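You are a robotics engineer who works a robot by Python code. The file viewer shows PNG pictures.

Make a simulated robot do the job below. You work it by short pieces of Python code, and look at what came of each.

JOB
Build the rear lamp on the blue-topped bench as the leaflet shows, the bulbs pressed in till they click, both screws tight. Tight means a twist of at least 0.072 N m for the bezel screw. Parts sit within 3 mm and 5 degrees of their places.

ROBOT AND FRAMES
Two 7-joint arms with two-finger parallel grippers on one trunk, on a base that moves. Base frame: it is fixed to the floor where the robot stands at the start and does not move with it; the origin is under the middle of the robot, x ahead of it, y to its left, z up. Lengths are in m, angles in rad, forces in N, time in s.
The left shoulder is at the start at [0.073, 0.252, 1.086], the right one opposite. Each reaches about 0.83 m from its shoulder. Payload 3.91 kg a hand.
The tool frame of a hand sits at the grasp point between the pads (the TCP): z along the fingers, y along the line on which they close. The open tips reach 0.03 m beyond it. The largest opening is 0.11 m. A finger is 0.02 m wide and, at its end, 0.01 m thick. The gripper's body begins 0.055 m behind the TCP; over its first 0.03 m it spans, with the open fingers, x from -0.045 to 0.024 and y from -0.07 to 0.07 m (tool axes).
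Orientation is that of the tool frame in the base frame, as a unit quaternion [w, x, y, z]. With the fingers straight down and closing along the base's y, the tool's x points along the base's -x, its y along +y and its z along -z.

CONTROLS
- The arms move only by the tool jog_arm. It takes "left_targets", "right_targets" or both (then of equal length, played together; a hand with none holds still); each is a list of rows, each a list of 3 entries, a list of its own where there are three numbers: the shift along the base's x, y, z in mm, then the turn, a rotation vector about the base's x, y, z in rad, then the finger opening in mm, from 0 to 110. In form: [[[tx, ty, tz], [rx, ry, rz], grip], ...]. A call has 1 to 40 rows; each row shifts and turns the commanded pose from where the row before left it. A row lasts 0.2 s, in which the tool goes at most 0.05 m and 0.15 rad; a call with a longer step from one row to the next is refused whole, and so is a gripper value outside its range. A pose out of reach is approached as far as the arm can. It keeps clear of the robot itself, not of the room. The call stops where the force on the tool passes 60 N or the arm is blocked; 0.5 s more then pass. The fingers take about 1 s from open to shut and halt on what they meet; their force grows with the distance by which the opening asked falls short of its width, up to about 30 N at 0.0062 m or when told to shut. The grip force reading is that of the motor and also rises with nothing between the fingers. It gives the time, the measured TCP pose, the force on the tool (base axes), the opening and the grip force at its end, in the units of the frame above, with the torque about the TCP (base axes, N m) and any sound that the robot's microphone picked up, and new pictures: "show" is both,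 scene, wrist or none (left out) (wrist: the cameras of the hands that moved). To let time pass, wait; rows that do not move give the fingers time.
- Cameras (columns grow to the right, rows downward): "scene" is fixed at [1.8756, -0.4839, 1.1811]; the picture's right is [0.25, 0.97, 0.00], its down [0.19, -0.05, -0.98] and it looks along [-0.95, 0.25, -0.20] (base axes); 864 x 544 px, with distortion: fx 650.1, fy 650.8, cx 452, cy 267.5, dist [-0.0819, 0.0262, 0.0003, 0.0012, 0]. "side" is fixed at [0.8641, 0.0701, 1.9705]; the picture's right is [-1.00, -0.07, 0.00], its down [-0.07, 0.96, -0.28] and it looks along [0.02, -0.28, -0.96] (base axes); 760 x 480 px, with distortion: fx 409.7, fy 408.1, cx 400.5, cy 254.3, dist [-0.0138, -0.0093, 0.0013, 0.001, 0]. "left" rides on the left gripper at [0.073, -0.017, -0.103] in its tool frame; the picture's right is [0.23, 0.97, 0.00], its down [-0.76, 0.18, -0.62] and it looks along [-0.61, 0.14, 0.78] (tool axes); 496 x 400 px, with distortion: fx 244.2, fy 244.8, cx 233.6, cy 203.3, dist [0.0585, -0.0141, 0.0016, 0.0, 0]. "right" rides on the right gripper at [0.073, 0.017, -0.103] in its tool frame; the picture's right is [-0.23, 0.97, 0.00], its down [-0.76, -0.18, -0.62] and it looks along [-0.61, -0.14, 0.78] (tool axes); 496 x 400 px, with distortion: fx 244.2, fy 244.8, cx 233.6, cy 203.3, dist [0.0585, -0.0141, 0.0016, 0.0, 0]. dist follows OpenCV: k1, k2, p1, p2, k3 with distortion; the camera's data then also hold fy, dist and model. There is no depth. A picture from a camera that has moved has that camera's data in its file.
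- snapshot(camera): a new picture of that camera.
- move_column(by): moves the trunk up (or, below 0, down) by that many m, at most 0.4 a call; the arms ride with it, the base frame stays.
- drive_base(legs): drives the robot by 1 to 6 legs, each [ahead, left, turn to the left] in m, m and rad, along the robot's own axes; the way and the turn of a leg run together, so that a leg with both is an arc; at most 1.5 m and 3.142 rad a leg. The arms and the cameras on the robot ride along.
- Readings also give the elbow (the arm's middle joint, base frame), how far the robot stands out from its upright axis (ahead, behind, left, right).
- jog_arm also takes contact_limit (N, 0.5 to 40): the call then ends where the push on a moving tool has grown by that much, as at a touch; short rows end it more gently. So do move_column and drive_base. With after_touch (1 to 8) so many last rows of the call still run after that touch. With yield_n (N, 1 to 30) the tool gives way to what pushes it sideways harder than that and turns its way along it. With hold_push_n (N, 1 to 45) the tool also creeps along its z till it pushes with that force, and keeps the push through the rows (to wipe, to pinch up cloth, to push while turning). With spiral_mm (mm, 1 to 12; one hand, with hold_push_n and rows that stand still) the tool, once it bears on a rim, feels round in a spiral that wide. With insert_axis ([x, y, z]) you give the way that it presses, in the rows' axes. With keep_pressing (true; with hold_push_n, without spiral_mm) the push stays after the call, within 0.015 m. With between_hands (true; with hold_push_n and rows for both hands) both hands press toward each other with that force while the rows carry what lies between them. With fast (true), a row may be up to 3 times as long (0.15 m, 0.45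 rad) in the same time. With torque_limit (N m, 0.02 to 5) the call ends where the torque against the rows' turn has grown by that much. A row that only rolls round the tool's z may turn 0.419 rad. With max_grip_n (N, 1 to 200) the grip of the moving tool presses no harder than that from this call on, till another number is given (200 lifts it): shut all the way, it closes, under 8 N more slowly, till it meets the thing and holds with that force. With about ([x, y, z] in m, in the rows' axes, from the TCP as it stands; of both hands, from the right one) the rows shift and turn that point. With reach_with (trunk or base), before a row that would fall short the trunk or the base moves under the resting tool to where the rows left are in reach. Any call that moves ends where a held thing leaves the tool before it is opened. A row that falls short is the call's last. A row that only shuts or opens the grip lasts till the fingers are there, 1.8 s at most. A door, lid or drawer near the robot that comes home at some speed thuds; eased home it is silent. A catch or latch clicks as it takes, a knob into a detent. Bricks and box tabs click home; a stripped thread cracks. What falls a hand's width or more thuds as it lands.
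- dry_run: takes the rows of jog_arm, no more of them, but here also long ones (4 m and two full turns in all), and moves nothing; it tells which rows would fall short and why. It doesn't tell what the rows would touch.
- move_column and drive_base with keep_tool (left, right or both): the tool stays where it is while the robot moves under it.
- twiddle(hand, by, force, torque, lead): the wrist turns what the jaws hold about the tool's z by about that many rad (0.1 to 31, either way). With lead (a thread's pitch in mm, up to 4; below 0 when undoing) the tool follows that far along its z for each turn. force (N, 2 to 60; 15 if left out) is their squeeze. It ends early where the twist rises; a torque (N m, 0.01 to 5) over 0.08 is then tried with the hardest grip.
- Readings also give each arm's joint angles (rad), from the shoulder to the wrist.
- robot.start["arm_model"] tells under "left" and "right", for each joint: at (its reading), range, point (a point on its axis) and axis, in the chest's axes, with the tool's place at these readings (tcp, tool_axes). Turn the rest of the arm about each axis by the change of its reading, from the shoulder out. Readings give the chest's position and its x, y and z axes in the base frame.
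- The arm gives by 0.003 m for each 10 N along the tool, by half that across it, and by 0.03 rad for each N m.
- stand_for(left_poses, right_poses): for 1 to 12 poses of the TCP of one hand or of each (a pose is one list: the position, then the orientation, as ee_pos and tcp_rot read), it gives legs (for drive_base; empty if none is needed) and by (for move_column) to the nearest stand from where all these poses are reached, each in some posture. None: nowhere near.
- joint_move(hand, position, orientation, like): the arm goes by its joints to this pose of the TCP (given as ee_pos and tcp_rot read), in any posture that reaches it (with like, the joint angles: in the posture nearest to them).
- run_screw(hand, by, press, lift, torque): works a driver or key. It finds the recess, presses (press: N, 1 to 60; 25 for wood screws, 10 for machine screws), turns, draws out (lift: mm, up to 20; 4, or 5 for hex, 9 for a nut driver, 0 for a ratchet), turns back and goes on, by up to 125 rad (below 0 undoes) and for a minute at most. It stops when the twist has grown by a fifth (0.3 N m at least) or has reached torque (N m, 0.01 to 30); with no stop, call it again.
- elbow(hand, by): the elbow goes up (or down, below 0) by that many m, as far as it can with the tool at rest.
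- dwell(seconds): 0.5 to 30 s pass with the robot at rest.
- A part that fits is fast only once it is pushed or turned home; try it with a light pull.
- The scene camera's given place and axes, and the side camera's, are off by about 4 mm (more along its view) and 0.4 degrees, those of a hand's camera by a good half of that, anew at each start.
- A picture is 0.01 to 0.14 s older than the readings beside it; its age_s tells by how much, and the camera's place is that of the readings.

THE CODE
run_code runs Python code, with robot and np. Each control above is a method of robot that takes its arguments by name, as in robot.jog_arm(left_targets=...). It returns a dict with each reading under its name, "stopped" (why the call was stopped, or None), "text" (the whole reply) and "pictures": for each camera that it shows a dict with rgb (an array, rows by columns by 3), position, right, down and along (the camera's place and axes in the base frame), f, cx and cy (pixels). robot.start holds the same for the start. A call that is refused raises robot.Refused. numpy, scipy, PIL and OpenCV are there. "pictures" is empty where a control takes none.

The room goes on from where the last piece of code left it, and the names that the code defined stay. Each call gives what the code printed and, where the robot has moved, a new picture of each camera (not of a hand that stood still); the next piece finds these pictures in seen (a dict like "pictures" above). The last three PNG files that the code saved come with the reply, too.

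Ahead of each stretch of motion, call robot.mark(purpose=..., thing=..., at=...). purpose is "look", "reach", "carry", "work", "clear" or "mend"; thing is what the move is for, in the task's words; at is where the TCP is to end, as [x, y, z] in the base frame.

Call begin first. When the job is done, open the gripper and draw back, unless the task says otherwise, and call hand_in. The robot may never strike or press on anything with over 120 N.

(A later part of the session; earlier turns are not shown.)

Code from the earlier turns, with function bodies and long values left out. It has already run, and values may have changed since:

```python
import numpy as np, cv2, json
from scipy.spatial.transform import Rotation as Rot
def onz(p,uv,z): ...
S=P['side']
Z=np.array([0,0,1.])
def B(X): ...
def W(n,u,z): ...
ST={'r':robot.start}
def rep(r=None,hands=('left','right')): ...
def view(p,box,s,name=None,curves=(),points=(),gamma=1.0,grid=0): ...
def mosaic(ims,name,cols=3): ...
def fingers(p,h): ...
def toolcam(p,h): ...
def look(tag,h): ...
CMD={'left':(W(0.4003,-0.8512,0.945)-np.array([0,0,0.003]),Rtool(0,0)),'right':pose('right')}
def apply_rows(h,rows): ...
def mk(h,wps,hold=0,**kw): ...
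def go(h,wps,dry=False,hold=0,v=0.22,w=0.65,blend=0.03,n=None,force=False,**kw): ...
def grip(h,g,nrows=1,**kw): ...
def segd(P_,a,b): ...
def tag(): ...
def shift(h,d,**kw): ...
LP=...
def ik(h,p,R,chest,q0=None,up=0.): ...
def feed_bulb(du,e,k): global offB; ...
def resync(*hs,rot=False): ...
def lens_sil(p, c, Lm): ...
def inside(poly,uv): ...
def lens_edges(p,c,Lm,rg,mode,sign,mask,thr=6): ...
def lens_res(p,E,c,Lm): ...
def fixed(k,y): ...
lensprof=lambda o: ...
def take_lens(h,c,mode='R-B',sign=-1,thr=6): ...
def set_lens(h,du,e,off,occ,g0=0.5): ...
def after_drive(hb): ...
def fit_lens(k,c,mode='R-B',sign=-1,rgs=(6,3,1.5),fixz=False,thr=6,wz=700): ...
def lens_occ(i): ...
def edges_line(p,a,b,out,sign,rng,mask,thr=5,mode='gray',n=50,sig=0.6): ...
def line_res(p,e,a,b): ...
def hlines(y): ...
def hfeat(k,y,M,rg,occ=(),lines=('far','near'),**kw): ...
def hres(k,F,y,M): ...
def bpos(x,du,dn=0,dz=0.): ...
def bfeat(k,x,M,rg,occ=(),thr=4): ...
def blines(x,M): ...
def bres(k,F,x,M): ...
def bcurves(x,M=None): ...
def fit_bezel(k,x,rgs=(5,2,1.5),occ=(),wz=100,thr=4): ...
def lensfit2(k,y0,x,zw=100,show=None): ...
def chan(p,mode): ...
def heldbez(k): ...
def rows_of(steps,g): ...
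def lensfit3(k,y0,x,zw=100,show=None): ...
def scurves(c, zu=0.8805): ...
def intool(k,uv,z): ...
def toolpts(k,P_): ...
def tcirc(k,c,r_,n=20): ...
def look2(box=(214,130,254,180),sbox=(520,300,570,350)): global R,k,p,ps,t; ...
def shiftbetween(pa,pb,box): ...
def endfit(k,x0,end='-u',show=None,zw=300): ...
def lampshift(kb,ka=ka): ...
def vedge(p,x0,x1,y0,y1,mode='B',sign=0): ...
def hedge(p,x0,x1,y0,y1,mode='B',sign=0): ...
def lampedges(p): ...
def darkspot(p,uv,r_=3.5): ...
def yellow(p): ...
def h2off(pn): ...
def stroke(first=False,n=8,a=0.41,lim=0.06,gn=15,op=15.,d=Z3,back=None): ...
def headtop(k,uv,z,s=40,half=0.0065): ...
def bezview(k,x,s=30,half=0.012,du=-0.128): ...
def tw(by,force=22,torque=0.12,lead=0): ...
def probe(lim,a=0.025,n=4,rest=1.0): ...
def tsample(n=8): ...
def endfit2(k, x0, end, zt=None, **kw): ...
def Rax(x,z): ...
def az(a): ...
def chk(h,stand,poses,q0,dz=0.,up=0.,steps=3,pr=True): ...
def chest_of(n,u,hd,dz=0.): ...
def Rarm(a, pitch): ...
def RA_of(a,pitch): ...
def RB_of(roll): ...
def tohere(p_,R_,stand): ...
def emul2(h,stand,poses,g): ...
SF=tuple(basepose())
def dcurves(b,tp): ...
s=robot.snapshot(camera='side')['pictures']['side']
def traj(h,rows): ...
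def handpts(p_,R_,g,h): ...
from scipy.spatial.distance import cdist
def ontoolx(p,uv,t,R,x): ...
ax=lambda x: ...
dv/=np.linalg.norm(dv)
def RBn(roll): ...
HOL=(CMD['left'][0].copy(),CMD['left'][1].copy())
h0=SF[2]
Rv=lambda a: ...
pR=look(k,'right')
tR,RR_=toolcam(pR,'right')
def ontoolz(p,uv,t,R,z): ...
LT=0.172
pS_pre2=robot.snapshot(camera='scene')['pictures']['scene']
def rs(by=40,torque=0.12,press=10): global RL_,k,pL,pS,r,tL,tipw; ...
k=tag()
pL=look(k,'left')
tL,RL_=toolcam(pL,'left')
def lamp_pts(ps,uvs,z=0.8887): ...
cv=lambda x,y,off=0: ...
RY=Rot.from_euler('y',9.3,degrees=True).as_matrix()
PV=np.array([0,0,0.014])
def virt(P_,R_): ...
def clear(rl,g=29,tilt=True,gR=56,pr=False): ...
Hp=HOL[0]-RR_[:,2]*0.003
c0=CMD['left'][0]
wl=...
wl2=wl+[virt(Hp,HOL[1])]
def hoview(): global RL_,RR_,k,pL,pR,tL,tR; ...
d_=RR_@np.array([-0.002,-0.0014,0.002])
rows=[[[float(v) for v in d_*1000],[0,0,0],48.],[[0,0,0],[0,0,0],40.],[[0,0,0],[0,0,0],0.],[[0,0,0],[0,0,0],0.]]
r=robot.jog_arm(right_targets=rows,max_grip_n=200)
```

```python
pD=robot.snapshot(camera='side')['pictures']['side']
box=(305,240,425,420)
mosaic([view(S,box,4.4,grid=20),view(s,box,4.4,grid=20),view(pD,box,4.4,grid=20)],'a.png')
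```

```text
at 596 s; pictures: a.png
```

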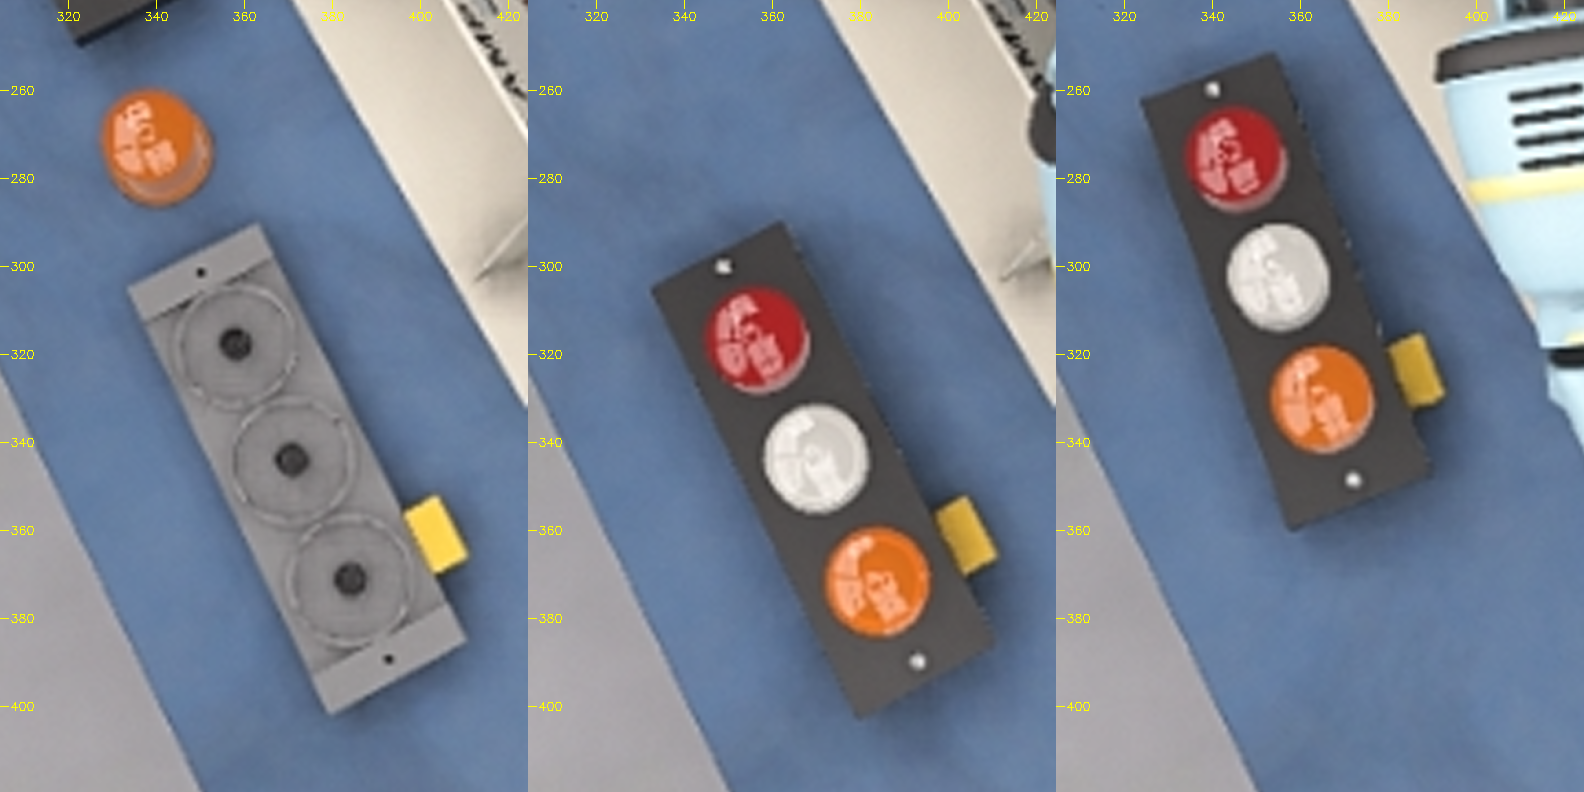

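```python
sv=lambda x,y,i: (305+(x-528*i+0.5)/4.4-0.5,240+(y+0.5)/4.4-0.5)
o1,o2=[B(onz(s,sv(*q,1),0.891)) for q in((724,266),(918,662))]
n1,n2=[B(onz(pD,sv(*q,2),0.891)) for q in((1213,89),(1353,480))]
print(o1,o2,n1,n2)
off=np.array([0.8015,-0.3905,0.891])-o2;print('side cam offset',off)
n1c,n2c=n1+off,n2+off;o1c,o2c=o1+off,o2+off
hd_new=np.degrees(np.arctan2(*(n2-n1)[1::-1]));hd_old=np.degrees(np.arctan2(*(o2-o1)[1::-1]));print(n1c,n2c,hd_new,hd_old)
e=(n2-n1)/np.linalg.norm(n2-n1)
for q,z in(((1388,345),0.868),((1422,334),0.868),((1444,397),0.868),((1430,474),0.8887),((1292,531),0.8887)):
    X_=B(onz(pD,sv(*q,2),z))-n2;print(q,'along',(X_@e).round(4),'across',np.cross(e,X_)[2].round(4))
G0=W(*(n2c-e*0.003)[:2],0.892);G1=W(*(o2c-np.array([0,1,0])*0.003)[:2],0.892)
ch=chest_of(*SF,0.);q0=ST['r']['left_joint angles']
for name,P_ in(('G0',G0),('G1',G1)):
    for up in(0.04,0,-0.04,-0.08,-0.12):
        q,er,J=ik('left',P_,Rv(85),ch,[1.9,0.9,-1.4,1.5,-1.6,1.6,-0.4],up);Jb=np.array([B(j) for j in J])
        print(name,up,'err %.3f'%er,'elb',Jb[3].round(3),'wr',Jb[5].round(3),'upper %.3f fore %.3f'%(segd(LP,Jb[1],Jb[3]),segd(LP,Jb[3],Jb[5])),'q',q.round(2))
cL=CMD['left']
wl=[(cL[0]-dv*0.012,None,52),(cL[0]-dv*0.08,None,56),(W(0.58,-0.60,1.215),Rv(h0+15),70),(W(0.72,-0.50,1.19),Rv(h0+70),95),(G0+0.16*Z,Rv(hd_new),110),(G0+0.075*Z,Rv(hd_new),110)]
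rl=mk('left',wl);Rh=handpts(*CMD['right'],27,'right');Dr=tR+np.array([[x,0,0.021+0.0653*x] for x in np.linspace(-0.087,0.12,41)])@RR_.T
for pl,Rl,gl in traj('left',rl):
    L_=handpts(pl,Rl,gl,'left');LB=np.array([B(x) for x in L_])
    print(B(pl),round(gl),'L-R %.3f L-drv %.3f L-leaf %.3f'%(cdist(L_,Rh).min(),cdist(L_,Dr).min(),cdist(LB,LP).min()))
print(robot.dry_run(left_targets=rl)['text'])
```

```text
[ 0.7917 -0.6439  0.891 ] [ 0.7973 -0.3869  0.891 ] [ 0.7629 -0.7554  0.891 ] [ 0.7967 -0.5022  0.891 ]
side cam offset [ 0.0042 -0.0036  0.    ]
[ 0.7671 -0.759   0.891 ] [ 0.8009 -0.5059  0.891 ] 82.3996453718663 88.74385979185654
(1388, 345) along -0.07 across 0.0465
(1422, 334) along -0.0689 across 0.0682
(1444, 397) along -0.0284 across 0.0672
(1430, 474) along 0.0128 across 0.0432
(1292, 531) along 0.0144 across -0.0432
G0 0.04 err 0.000 elb [ 0.662 -0.252  1.182] wr [ 0.801 -0.509  1.082] upper 0.218 fore 0.138 q [ 1.78  0.98 -1.81  1.54 -1.62  1.24 -0.48]
G0 0 err 0.000 elb [ 0.653 -0.244  1.142] wr [ 0.801 -0.509  1.082] upper 0.217 fore 0.137 q [ 1.53  0.99 -1.45  1.54 -1.76  1.39 -0.5 ]
G0 -0.04 err 0.000 elb [ 0.642 -0.245  1.102] wr [ 0.801 -0.509  1.082] upper 0.214 fore 0.135 q [ 1.29  0.95 -1.1   1.54 -1.9   1.54 -0.54]
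G0 -0.08 err 0.000 elb [ 0.627 -0.254  1.062] wr [ 0.801 -0.509  1.082] upper 0.206 fore 0.133 q [ 1.1   0.86 -0.78  1.54 -2.05  1.68 -0.6 ]
G0 -0.12 err 0.000 elb [ 0.609 -0.274  1.022] wr [ 0.801 -0.509  1.082] upper 0.191 fore 0.129 q [ 0.96  0.73 -0.5   1.54 -2.24  1.83 -0.69]
G1 0.04 err 0.000 elb [ 0.621 -0.164  1.182] wr [ 0.802 -0.393  1.082] upper 0.276 fore 0.190 q [ 1.69  1.27 -1.71  1.65 -1.66  1.25 -0.65]
G1 0 err 0.000 elb [ 0.61  -0.159  1.142] wr [ 0.802 -0.393  1.082] upper 0.275 fore 0.190 q [ 1.23  1.25 -1.14  1.65 -1.78  1.4  -0.67]
G1 -0.04 err 0.000 elb [ 0.599 -0.162  1.102] wr [ 0.802 -0.393  1.082] upper 0.271 fore 0.189 q [ 0.92  1.17 -0.71  1.65 -1.9   1.54 -0.71]
G1 -0.08 err 0.000 elb [ 0.586 -0.173  1.062] wr [ 0.802 -0.393  1.082] upper 0.263 fore 0.187 q [ 0.75  1.05 -0.41  1.65 -2.04  1.68 -0.77]
G1 -0.12 err 0.000 elb [ 0.573 -0.195  1.022] wr [ 0.802 -0.393  1.082] upper 0.249 fore 0.184 q [ 0.67  0.9  -0.19  1.65 -2.2   1.83 -0.86]
[ 0.4988 -0.6973  1.1252] 52 L-R 0.025 L-drv 0.026 L-leaf 0.030
[ 0.5145 -0.6842  1.1553] 54 L-R 0.041 L-drv 0.027 L-leaf 0.040
[ 0.5287 -0.6705  1.1782] 57 L-R 0.064 L-drv 0.028 L-leaf 0.064
[ 0.5373 -0.659   1.1852] 59 L-R 0.079 L-drv 0.030 L-leaf 0.071
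[ 0.5455 -0.6477  1.1909] 61 L-R 0.091 L-drv 0.037 L-leaf 0.066
[ 0.5537 -0.6363  1.1967] 63 L-R 0.105 L-drv 0.044 L-leaf 0.062
[ 0.562  -0.6249  1.2024] 65 L-R 0.119 L-drv 0.053 L-leaf 0.061
[ 0.5702 -0.6136  1.2081] 67 L-R 0.134 L-drv 0.065 L-leaf 0.064
[ 0.5794 -0.602   1.213 ] 70 L-R 0.151 L-drv 0.078 L-leaf 0.069
[ 0.5949 -0.5893  1.2123] 73 L-R 0.166 L-drv 0.096 L-leaf 0.066
[ 0.6134 -0.5761  1.209 ] 76 L-R 0.182 L-drv 0.117 L-leaf 0.062
[ 0.632  -0.5629  1.2057] 79 L-R 0.202 L-drv 0.141 L-leaf 0.059
[ 0.6505 -0.5496  1.2024] 83 L-R 0.223 L-drv 0.167 L-leaf 0.056
[ 0.669  -0.5364  1.1991] 86 L-R 0.246 L-drv 0.193 L-leaf 0.055
[ 0.6876 -0.5232  1.1958] 89 L-R 0.264 L-drv 0.206 L-leaf 0.057
[ 0.7061 -0.5099  1.1925] 93 L-R 0.284 L-drv 0.222 L-leaf 0.063
[ 0.7226 -0.5015  1.1833] 96 L-R 0.300 L-drv 0.235 L-leaf 0.066
[ 0.7354 -0.5017  1.1636] 98 L-R 0.302 L-drv 0.233 L-leaf 0.062
[ 0.7478 -0.503   1.1424] 100 L-R 0.297 L-drv 0.232 L-leaf 0.066
[ 0.7601 -0.5044  1.1213] 102 L-R 0.296 L-drv 0.237 L-leaf 0.074
[ 0.7725 -0.5058  1.1001] 105 L-R 0.299 L-drv 0.248 L-leaf 0.079
[ 0.7848 -0.5071  1.0789] 107 L-R 0.307 L-drv 0.263 L-leaf 0.084
[ 0.7963 -0.5084  1.0562] 109 L-R 0.309 L-drv 0.270 L-leaf 0.096
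[ 0.8005 -0.5088  1.0208] 110 L-R 0.308 L-drv 0.272 L-leaf 0.101
[ 0.8005 -0.5088  0.9842] 110 L-R 0.308 L-drv 0.273 L-leaf 0.100
[ 0.8005 -0.5088  0.967 ] 110 L-R 0.308 L-drv 0.274 L-leaf 0.101
every row is in reach
at 596 s; pictures: scene, side
```

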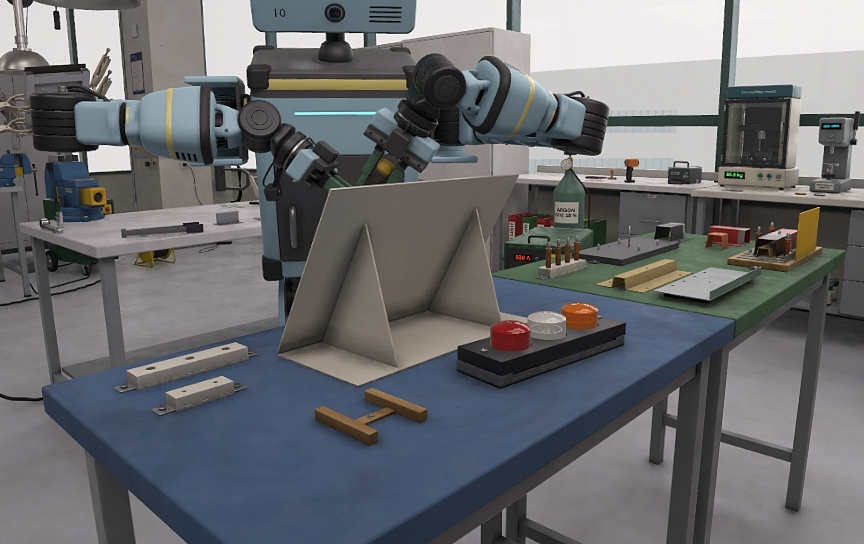

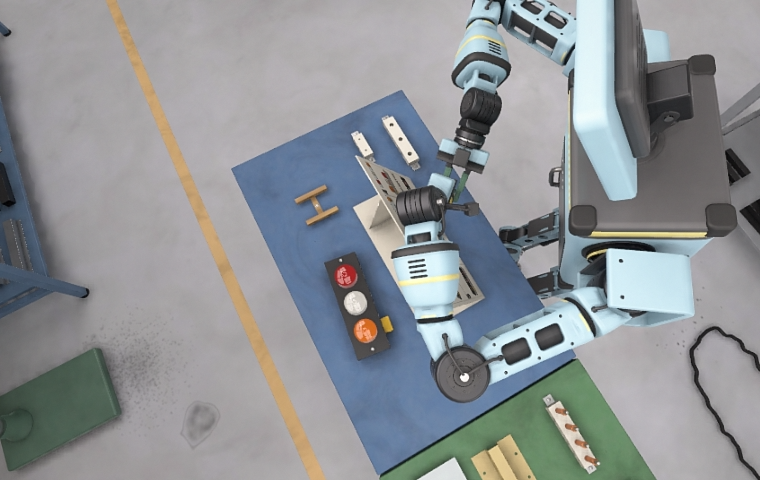

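```python
robot.mark(purpose='mend',thing='lamp (grip it to slide it back)',at=[float(v) for v in G0])
r=grip('left',54)
wl[0]=(cL[0]-dv*0.012,None,54)
wl[-1]=(G0+0.055*Z,Rv(hd_new),110)
r=go('left',wl,hold=2)
k=tag();pL=look(k,'left');tL,RL_=toolcam(pL,'left');rep()
view(pL,(60,0,420,280),3,'a.png',curves=fingers(pL,'left')+[np.array([G0+Rv(hd_new)@np.array([x,y,0.0033]) for x in np.linspace(-0.017,0.1,40) for y in(-0.0433,0.0433)])],grid=10)
```

```text
t 596.5 stopped: None | base [  0.1649  -0.5301 -35.0845] chest [ 0.1779 -0.5408  1.2214]
  left tcp [ 0.4945 -0.7028  1.1124] (-50.68, -10.62, -34.17) w 0.054 gf 0.1 F [-0.3 -0.5  0.5] T [ 0.008 -0.005  0.   ] elb [ 0.673 -0.37   1.196] q [1.785, 0.632, -1.304, 1.958, -1.122, 1.358, -2.135]
  >> left_mean force : [0.13, -0.38, -0.17]
  >> right_mean force : [-0.31, 0.04, -0.24]
  >> left joints allow a turn about the tool's z of : [0.873, -6.109]
t 602.3 stopped: None | base [  0.1649  -0.5301 -35.0845] chest [ 0.1777 -0.5406  1.2219]
  left tcp [ 0.8026 -0.5094  0.947 ] (82.31, -0.1, -0.06) w 0.1085 gf 0.1 F [ 0.1 -0.7 -0.1] T [0.   0.   0.03] elb [ 0.659 -0.245  1.2  ] q [1.82, 1.009, -1.731, 1.557, -1.595, 1.367, -0.538]
  >> left_mean force : [0.12, 0.21, -0.2]
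  >> right_mean force : [-0.47, -0.28, -0.53]
  >> left joints allow a turn about the tool's z of : [2.443, -3.491]
   cam-derived tcp [ 0.8031 -0.5117  0.9463] (82.39, -0.05, 0.08) | cmd [ 0.8005 -0.5088  0.947 ] (82.4, -0.0, 0.0)
t 602.3 stopped: None | base [  0.1649  -0.5301 -35.0845] chest [ 0.1777 -0.5406  1.2219]
  left tcp [ 0.8026 -0.5094  0.947 ] (82.31, -0.1, -0.06) w 0.1085 gf 0.1 F [ 0.1 -0.7 -0.1] T [0.   0.   0.03] elb [ 0.659 -0.245  1.2  ] q [1.82, 1.009, -1.731, 1.557, -1.595, 1.367, -0.538]
  right tcp [ 0.4567 -0.7316  1.082 ] (39.72, 52.2, 0.11) w 0.0266 gf 30.0 F [ 0.3  0.4 -1. ] T [ 0.003 -0.014 -0.02 ] elb [ 0.158 -1.074  1.211] q [1.868, 0.719, -1.627, 2.353, -2.021, 0.689, -2.615]
  >> left_mean force : [0.12, 0.21, -0.2]
  >> right_mean force : [-0.47, -0.28, -0.53]
  >> left joints allow a turn about the tool's z of : [2.443, -3.491]
at 602 s; pictures: scene, left, side, a.png
```

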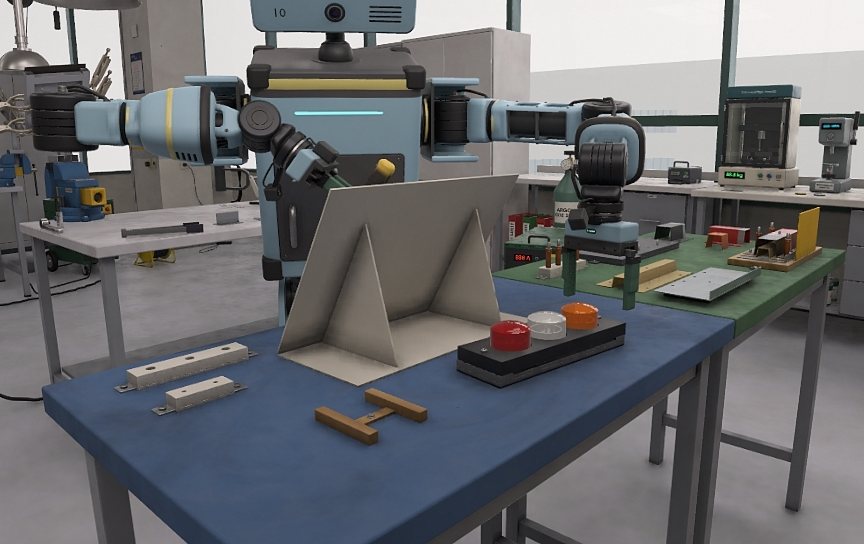

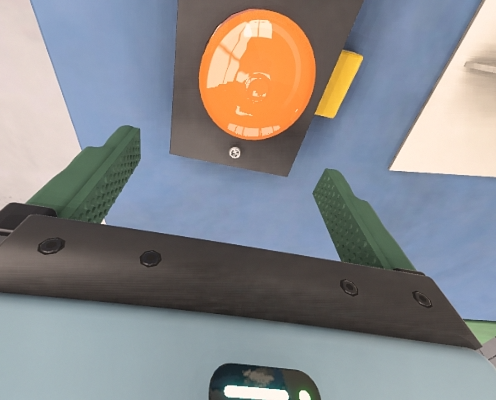

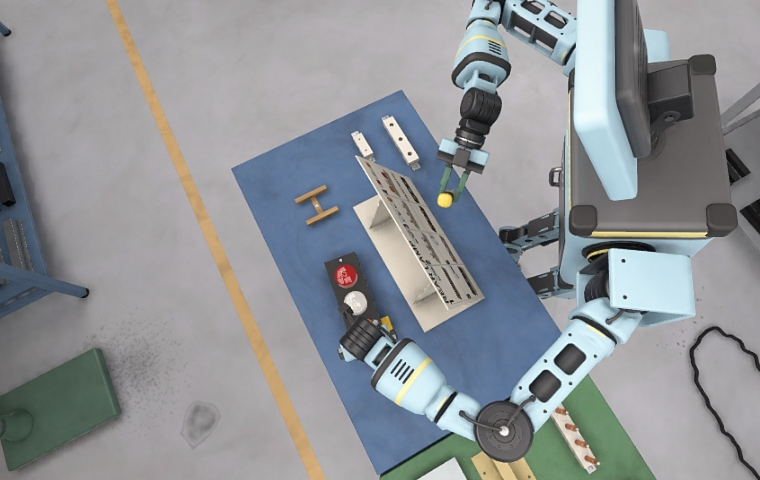

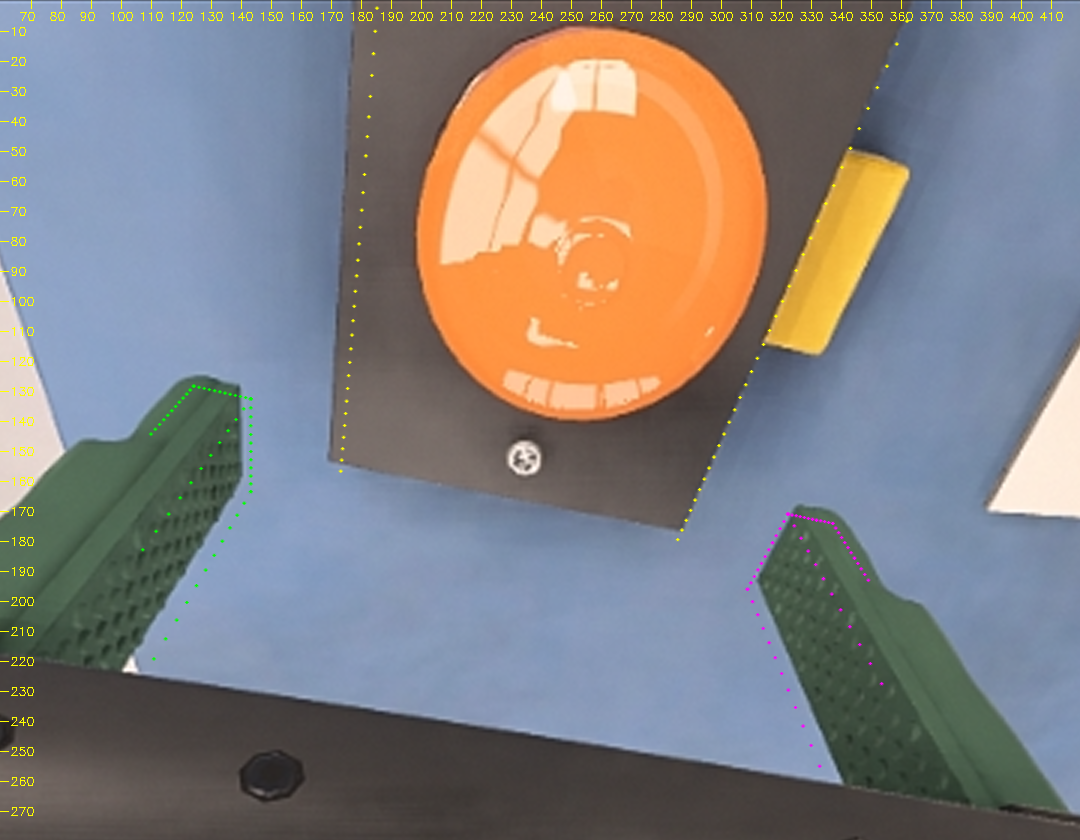

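```python
S2n=onz(pL,(234.5,152.2),0.891);ca,cb=onz(pL,(169.3,153),0.8887),onz(pL,(287,176.5),0.8887)
print(B(S2n),B((ca+cb)/2),np.linalg.norm(ca-cb))
eW=az(hd_new);G0=(ca+cb)/2-eW*0.017;G0[2]=0.892;print(B(G0))
d_=G0-tL
r=shift('left',d_*np.array([0.8,0.8,1]),v=0.09,hold=1)
k=tag();pL=look(k,'left');tL,RL_=toolcam(pL,'left')
view(pL,(60,0,420,280),3,'a.png',curves=fingers(pL,'left'),grid=10)
```

```text
[ 0.8018 -0.5067  0.891 ] [ 0.8037 -0.4946  0.8887] 0.08967466400125666
[ 0.8015 -0.5115  0.892 ]
t 603.7 stopped: None | base [  0.1649  -0.5301 -35.0845] chest [ 0.1777 -0.5407  1.2218]
  left tcp [ 0.8006 -0.5081  0.891 ] (82.31, -0.1, -0.06) w 0.1085 gf 0.0 F [ 0.2 -0.   0.1] T [0.014 0.003 0.01 ] elb [ 0.66  -0.253  1.182] q [1.74, 0.979, -1.784, 1.513, -1.628, 1.246, -0.538]
  >> left joints allow a turn about the tool's z of : [2.443, -3.491]
   cam-derived tcp [ 0.8005 -0.5072  0.8909] (82.29, 0.03, 0.02) | cmd [ 0.7993 -0.5087  0.8927] (82.4, -0.0, 0.0)
at 604 s; pictures: scene, left, side, a.png
```

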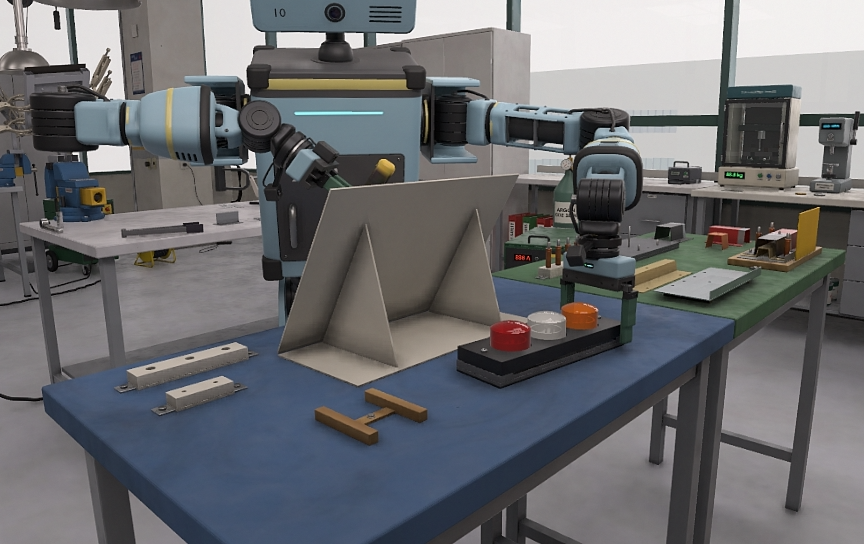

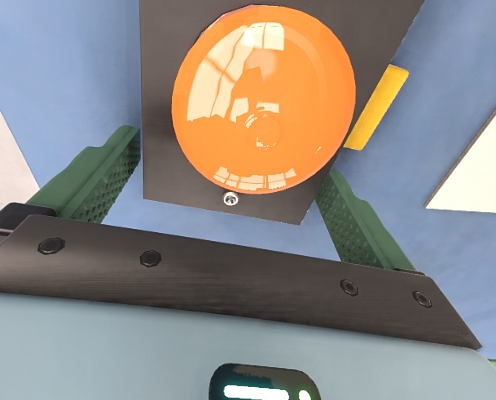

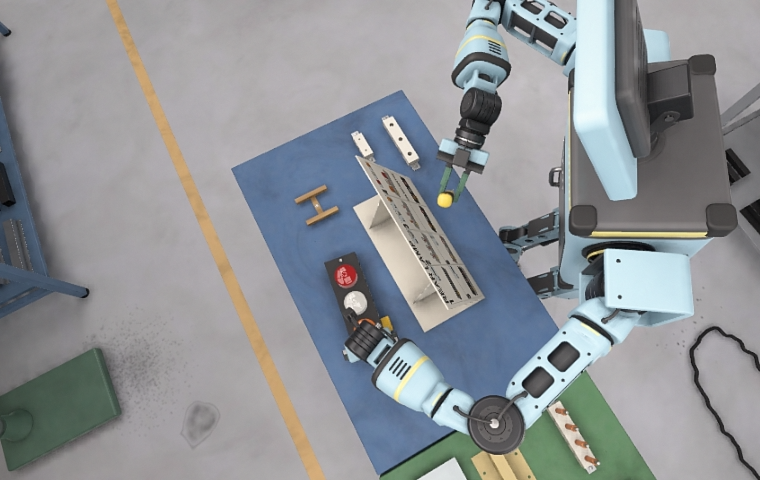

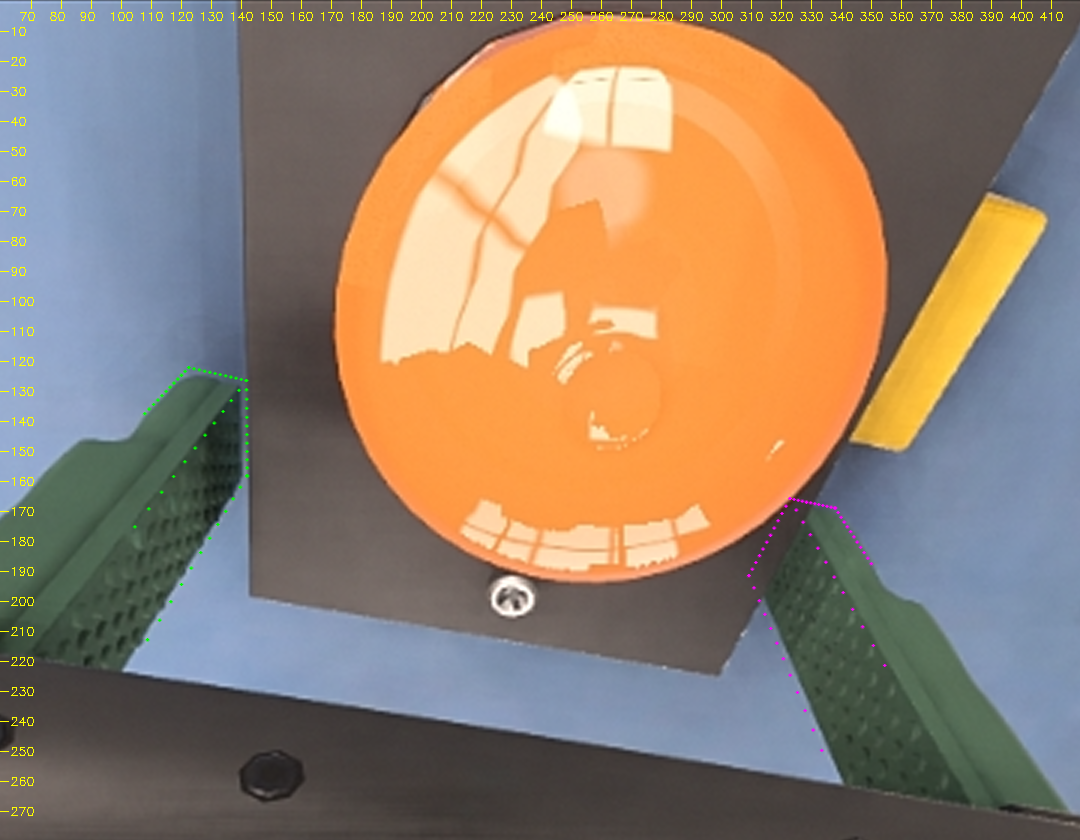

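```python
r=grip('left',70,max_grip_n=14)
pLa=look(tag(),'left')
print('screw',B(onz(pL,(230.4,198.2),0.891)))
assert r['left_gripper_width']>0.08
dl=W(*(o2c-n2c)[:2],0.001)-W(0,0,0);print(B(dl))
robot.mark(purpose='mend',thing='lamp (slide it back to its place)',at=[float(v) for v in CMD['left'][0]+dl])
r=go('left',[(CMD['left'][0]+dl,Rv(hd_old+0.3),70)],v=0.08,hold=2)
k=tag();pL=look(k,'left');tL,RL_=toolcam(pL,'left')
pS=robot.snapshot(camera='scene')['pictures']['scene']
mosaic([view(pS_pre2,(490,270,675,380),5),view(pS,(490,270,675,380),5)],'a.png',cols=1)
```

```text
t 608.9 stopped: None | base [  0.1649  -0.5301 -35.0845] chest [ 0.1779 -0.5404  1.2218]
  left tcp [ 0.8008 -0.5082  0.891 ] (82.37, 0.06, -0.1) w 0.0903 gf 12.2 F [2.  2.4 0.9] T [ 0.034  0.145 -0.06 ] elb [ 0.66  -0.253  1.182] q [1.74, 0.977, -1.784, 1.513, -1.632, 1.248, -0.534]
  >> left_mean force : [0.52, 2.03, 0.27]
  >> right_mean force : [-0.02, -0.02, -0.85]
  >> left joints allow a turn about the tool's z of : [2.443, -3.491]
   cam-derived tcp [ 0.8006 -0.5073  0.8908] (82.38, 0.12, -0.03) | cmd [ 0.7993 -0.5087  0.8927] (82.4, -0.0, 0.0)
screw [ 0.8017 -0.5033  0.891 ]
[0.0006 0.1154 0.001 ]
t 611.8 stopped: None | base [  0.165   -0.5302 -35.0845] chest [ 0.1781 -0.5409  1.2217]
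  left tcp [ 0.7999 -0.3926  0.8919] (88.48, -0.16, 0.04) w 0.0903 gf 12.6 F [-0.8 -1.5 -4.3] T [-0.006  0.028 -0.09 ] elb [ 0.618 -0.166  1.19 ] q [1.712, 1.265, -1.77, 1.632, -1.642, 1.222, -0.595]
  >> left_mean force : [0.63, -1.42, -4.02]
  >> right_mean force : [-0.38, -0.09, -0.48]
  >> left joints allow a turn about the tool's z of : [2.443, -3.491]
   cam-derived tcp [ 0.8013 -0.393   0.891 ] (88.45, -0.18, -0.05) | cmd [ 0.7999 -0.3933  0.8937] (89.04, -0.0, -0.0)
at 613 s; pictures: scene, left, side, a.png
```

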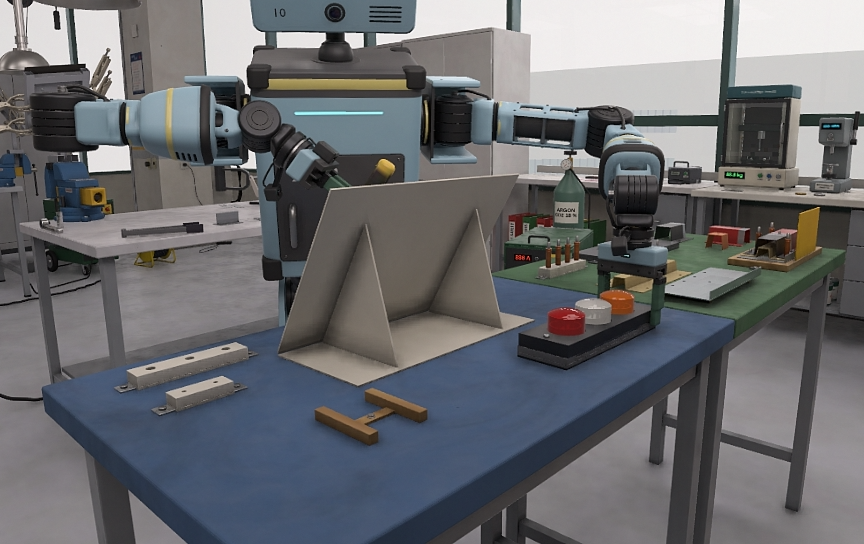

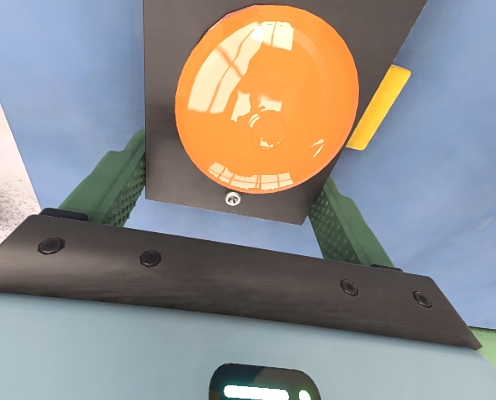

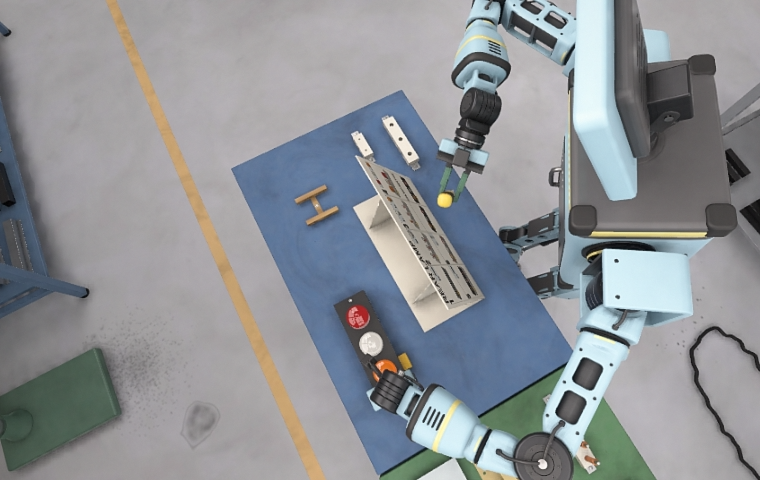

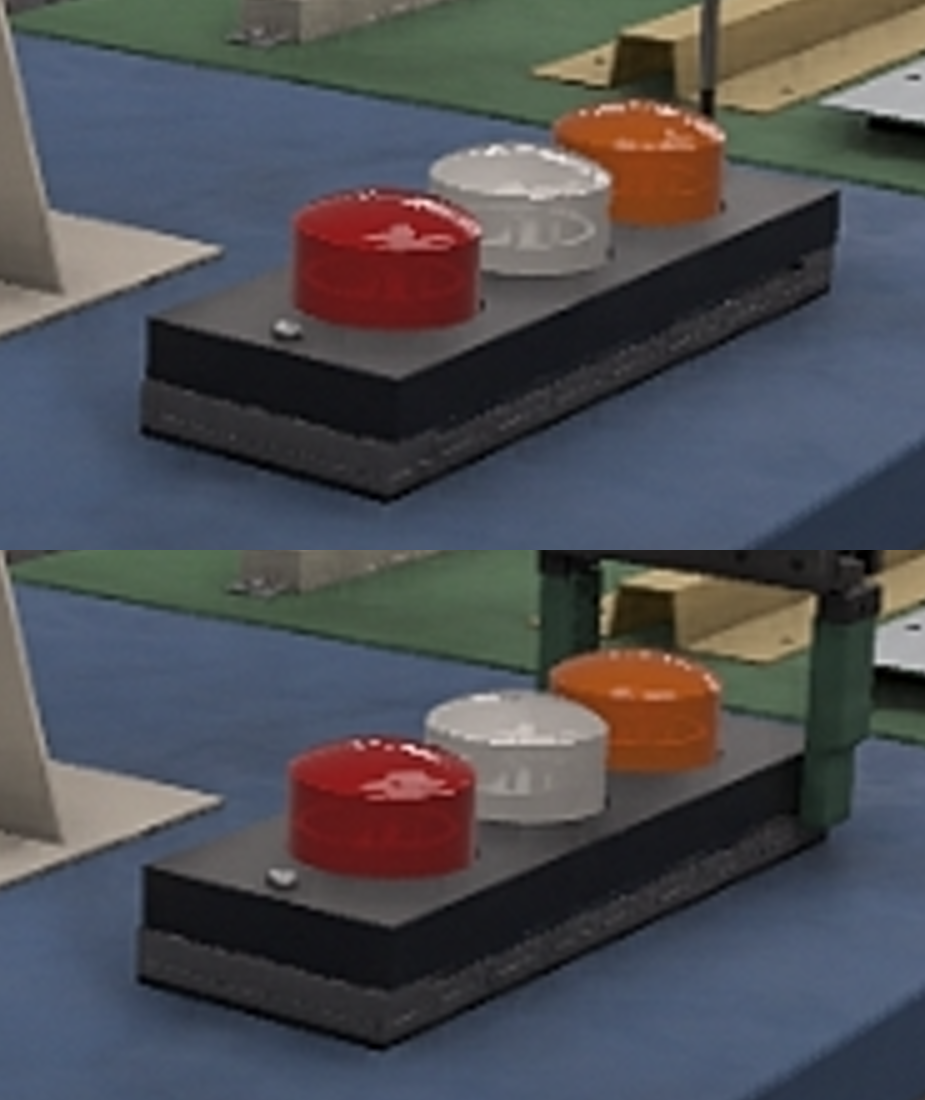

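```python
robot.mark(purpose='clear',thing='lamp',at=[float(v) for v in CMD['left'][0]+0.06*Z])
rows=[[[0,0,-1.5],[0,0,0],70.],[[0,0,0],[0,0,0],108.]]
r=robot.jog_arm(left_targets=rows,max_grip_n=200) if False else robot.jog_arm(left_targets=rows)
apply_rows('left',rows);rep(r,('left',))
assert r['left_gripper_width']>0.1
pR=look(tag(),'right');tR,RR_=toolcam(pR,'right')
ax=lambda x: np.array([x,0,0.0212+0.0653*x])
dv=RR_@np.array([1,0,0.0653]);dv/=np.linalg.norm(dv);PBn=tR+RR_@ax(-0.052)
cL=CMD['left']
wl=[(cL[0]+0.065*Z,None,108),(W(0.75,-0.44,1.13),Rv(h0+95),85),(W(0.69,-0.49,1.205),Rv(h0+60),70),(W(0.58,-0.60,1.215),Rv(h0+15),56),(PBn-dv*0.095,RBn(0),54),(PBn-dv*0.075,RBn(0),54)]
rl=mk('left',wl);Rh=handpts(*CMD['right'],27,'right');Dr=tR+np.array([ax(x) for x in np.linspace(-0.087,0.12,41)])@RR_.T;o=[]
for pl,Rl,gl in traj('left',rl):
    L_=handpts(pl,Rl,gl,'left');LB=np.array([B(x) for x in L_]);o.append((cdist(L_,Rh).min(),cdist(L_,Dr).min(),cdist(LB,LP).min()))
print(np.min(o,0),len(rl));assert np.min(o,0)[2]>0.04 and np.min(o,0)[1]>0.025
robot.mark(purpose='reach',thing='screwdriver (butt, from behind)',at=[float(v) for v in PBn])
r=go('left',wl,hold=2)
hoview()
view(pL,(190,50,290,180),8,'a.png',curves=dcurves(tR+RR_@ax(-0.087),tR+RR_@ax(0.119)),grid=10)
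```

```text
t 613.7 stopped: None | base [  0.1649  -0.5301 -35.0845] chest [ 0.1777 -0.5405  1.2218]
  left tcp [ 0.8001 -0.3919  0.8914] (89.25, 0.17, -0.3) w 0.1085 gf 0.1 F [ 0.3 -0.2 -0.5] T [-0.019 -0.011 -0.03 ] elb [ 0.618 -0.166  1.19 ] q [1.71, 1.265, -1.772, 1.637, -1.653, 1.222, -0.578]
  >> left joints allow a turn about the tool's z of : [2.443, -3.491]
   cam-derived tcp [ 0.4578 -0.7323  1.0819] (39.85, 52.13, 0.12) | cmd [ 0.4556 -0.7308  1.082 ] (39.92, 52.0, 0.0)
[0.0592 0.0305 0.0623] 25
t 619.2 stopped: None | base [  0.1649  -0.5301 -35.0845] chest [ 0.1785 -0.5414  1.2172]
  left tcp [ 0.5277 -0.6751  1.1717] (-50.1, -0.31, -34.04) w 0.0544 gf 0.1 F [-0.   0.1 -0.1] T [ 0.03   0.028 -0.01 ] elb [ 0.671 -0.318  1.239] q [1.932, 0.777, -1.265, 2.014, -1.068, 1.356, -2.121]
  >> left_mean force : [0.21, -0.59, -0.08]
  >> right_mean force : [0.35, 0.21, -0.74]
  >> left joints allow a turn about the tool's z of : [0.873, -5.934]
   cam-derived tcp [ 0.5266 -0.6747  1.1721] (-50.24, -0.35, -34.17) | cmd [ 0.5255 -0.676   1.1741] (-50.07, -0.17, -34.13)
   cam-derived tcp [ 0.4577 -0.7322  1.0822] (39.85, 52.14, 0.09) | cmd [ 0.4556 -0.7308  1.082 ] (39.92, 52.0, 0.0)
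left in right frame [-0.1261  0.0002  0.0156] z [0.9979 0.0047 0.0644]
at 619 s; pictures: scene, left, side, b.png, a.png
```

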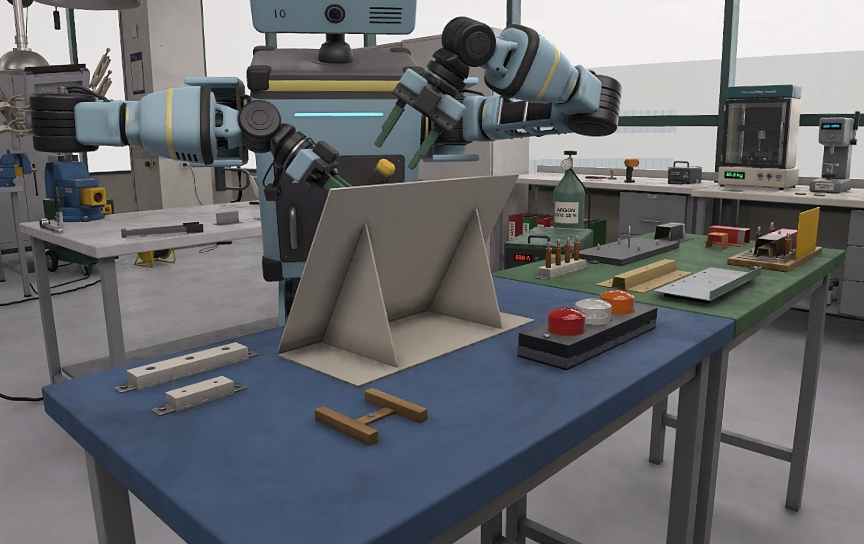

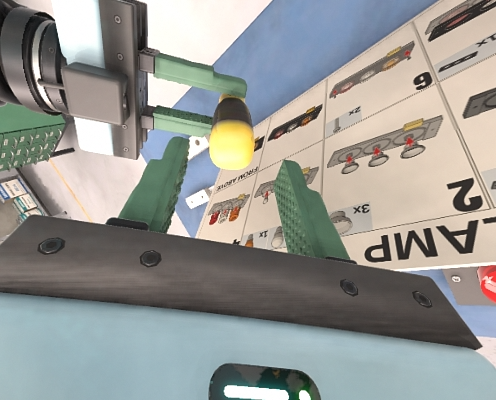

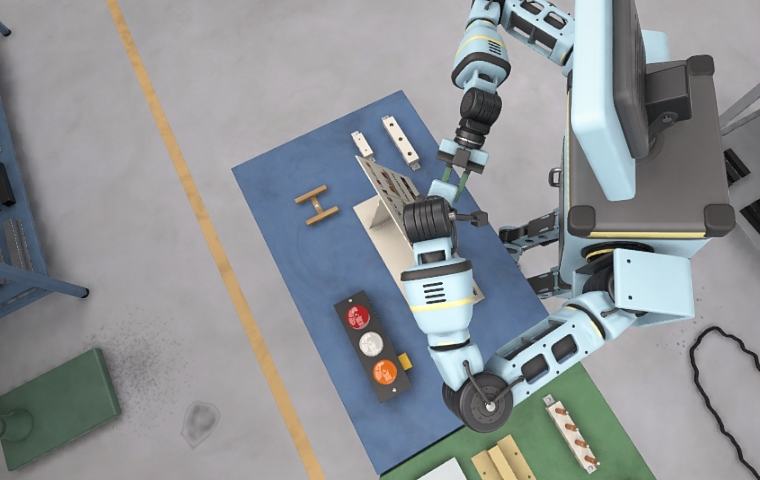

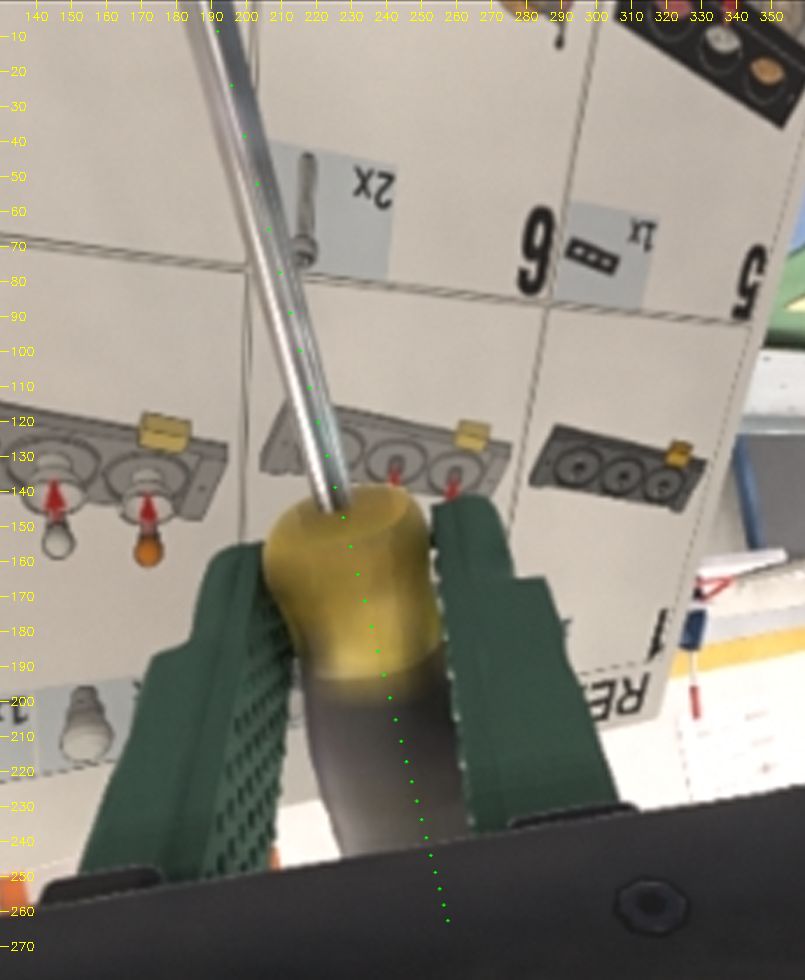

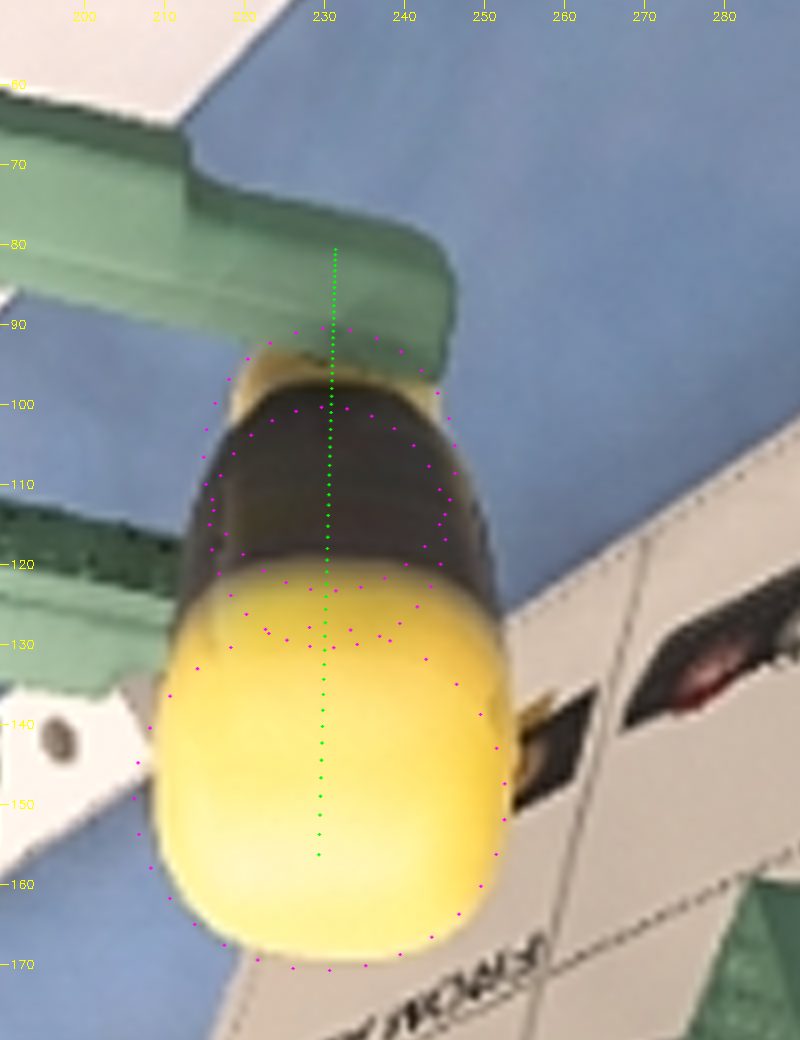

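```python
PBn=tR+RR_@(ax(-0.052)+[0,0,0.0008])
r=go('left',[(PBn+0.5*(CMD['left'][0]-tL-dv*((CMD['left'][0]-tL)@dv)),RBn(0),48)],v=0.09,hold=2)
hoview()
view(pR,(180,170,300,270),8,'b.png',grid=10,gamma=0.7)
```

```text
t 620.9 stopped: None | base [  0.1649  -0.5301 -35.0845] chest [ 0.1778 -0.5406  1.2209]
  left tcp [ 0.4954 -0.7023  1.1111] (-50.1, -0.31, -34.04) w 0.0482 gf 0.1 F [ 0.9  0.5 -0.1] T [-0.011 -0.017  0.   ] elb [ 0.674 -0.349  1.213] q [1.843, 0.698, -1.36, 2.072, -1.229, 1.218, -2.051]
  >> left_mean force : [-0.16, -0.03, 0.21]
  >> right_mean force : [-0.37, -0.06, -0.95]
  >> left joints allow a turn about the tool's z of : [1.047, -6.109]
   cam-derived tcp [ 0.4942 -0.7027  1.111 ] (-50.23, -0.45, -33.98) | cmd [ 0.4929 -0.7032  1.1125] (-50.09, -0.15, -34.13)
   cam-derived tcp [ 0.4579 -0.7324  1.0819] (39.85, 52.13, 0.12) | cmd [ 0.4556 -0.7308  1.082 ] (39.92, 52.0, 0.0)
left in right frame [-0.0518 -0.0004  0.0192] z [0.9977 0.0055 0.0679]
at 621 s; pictures: scene, left, side, a.png, b.png
```

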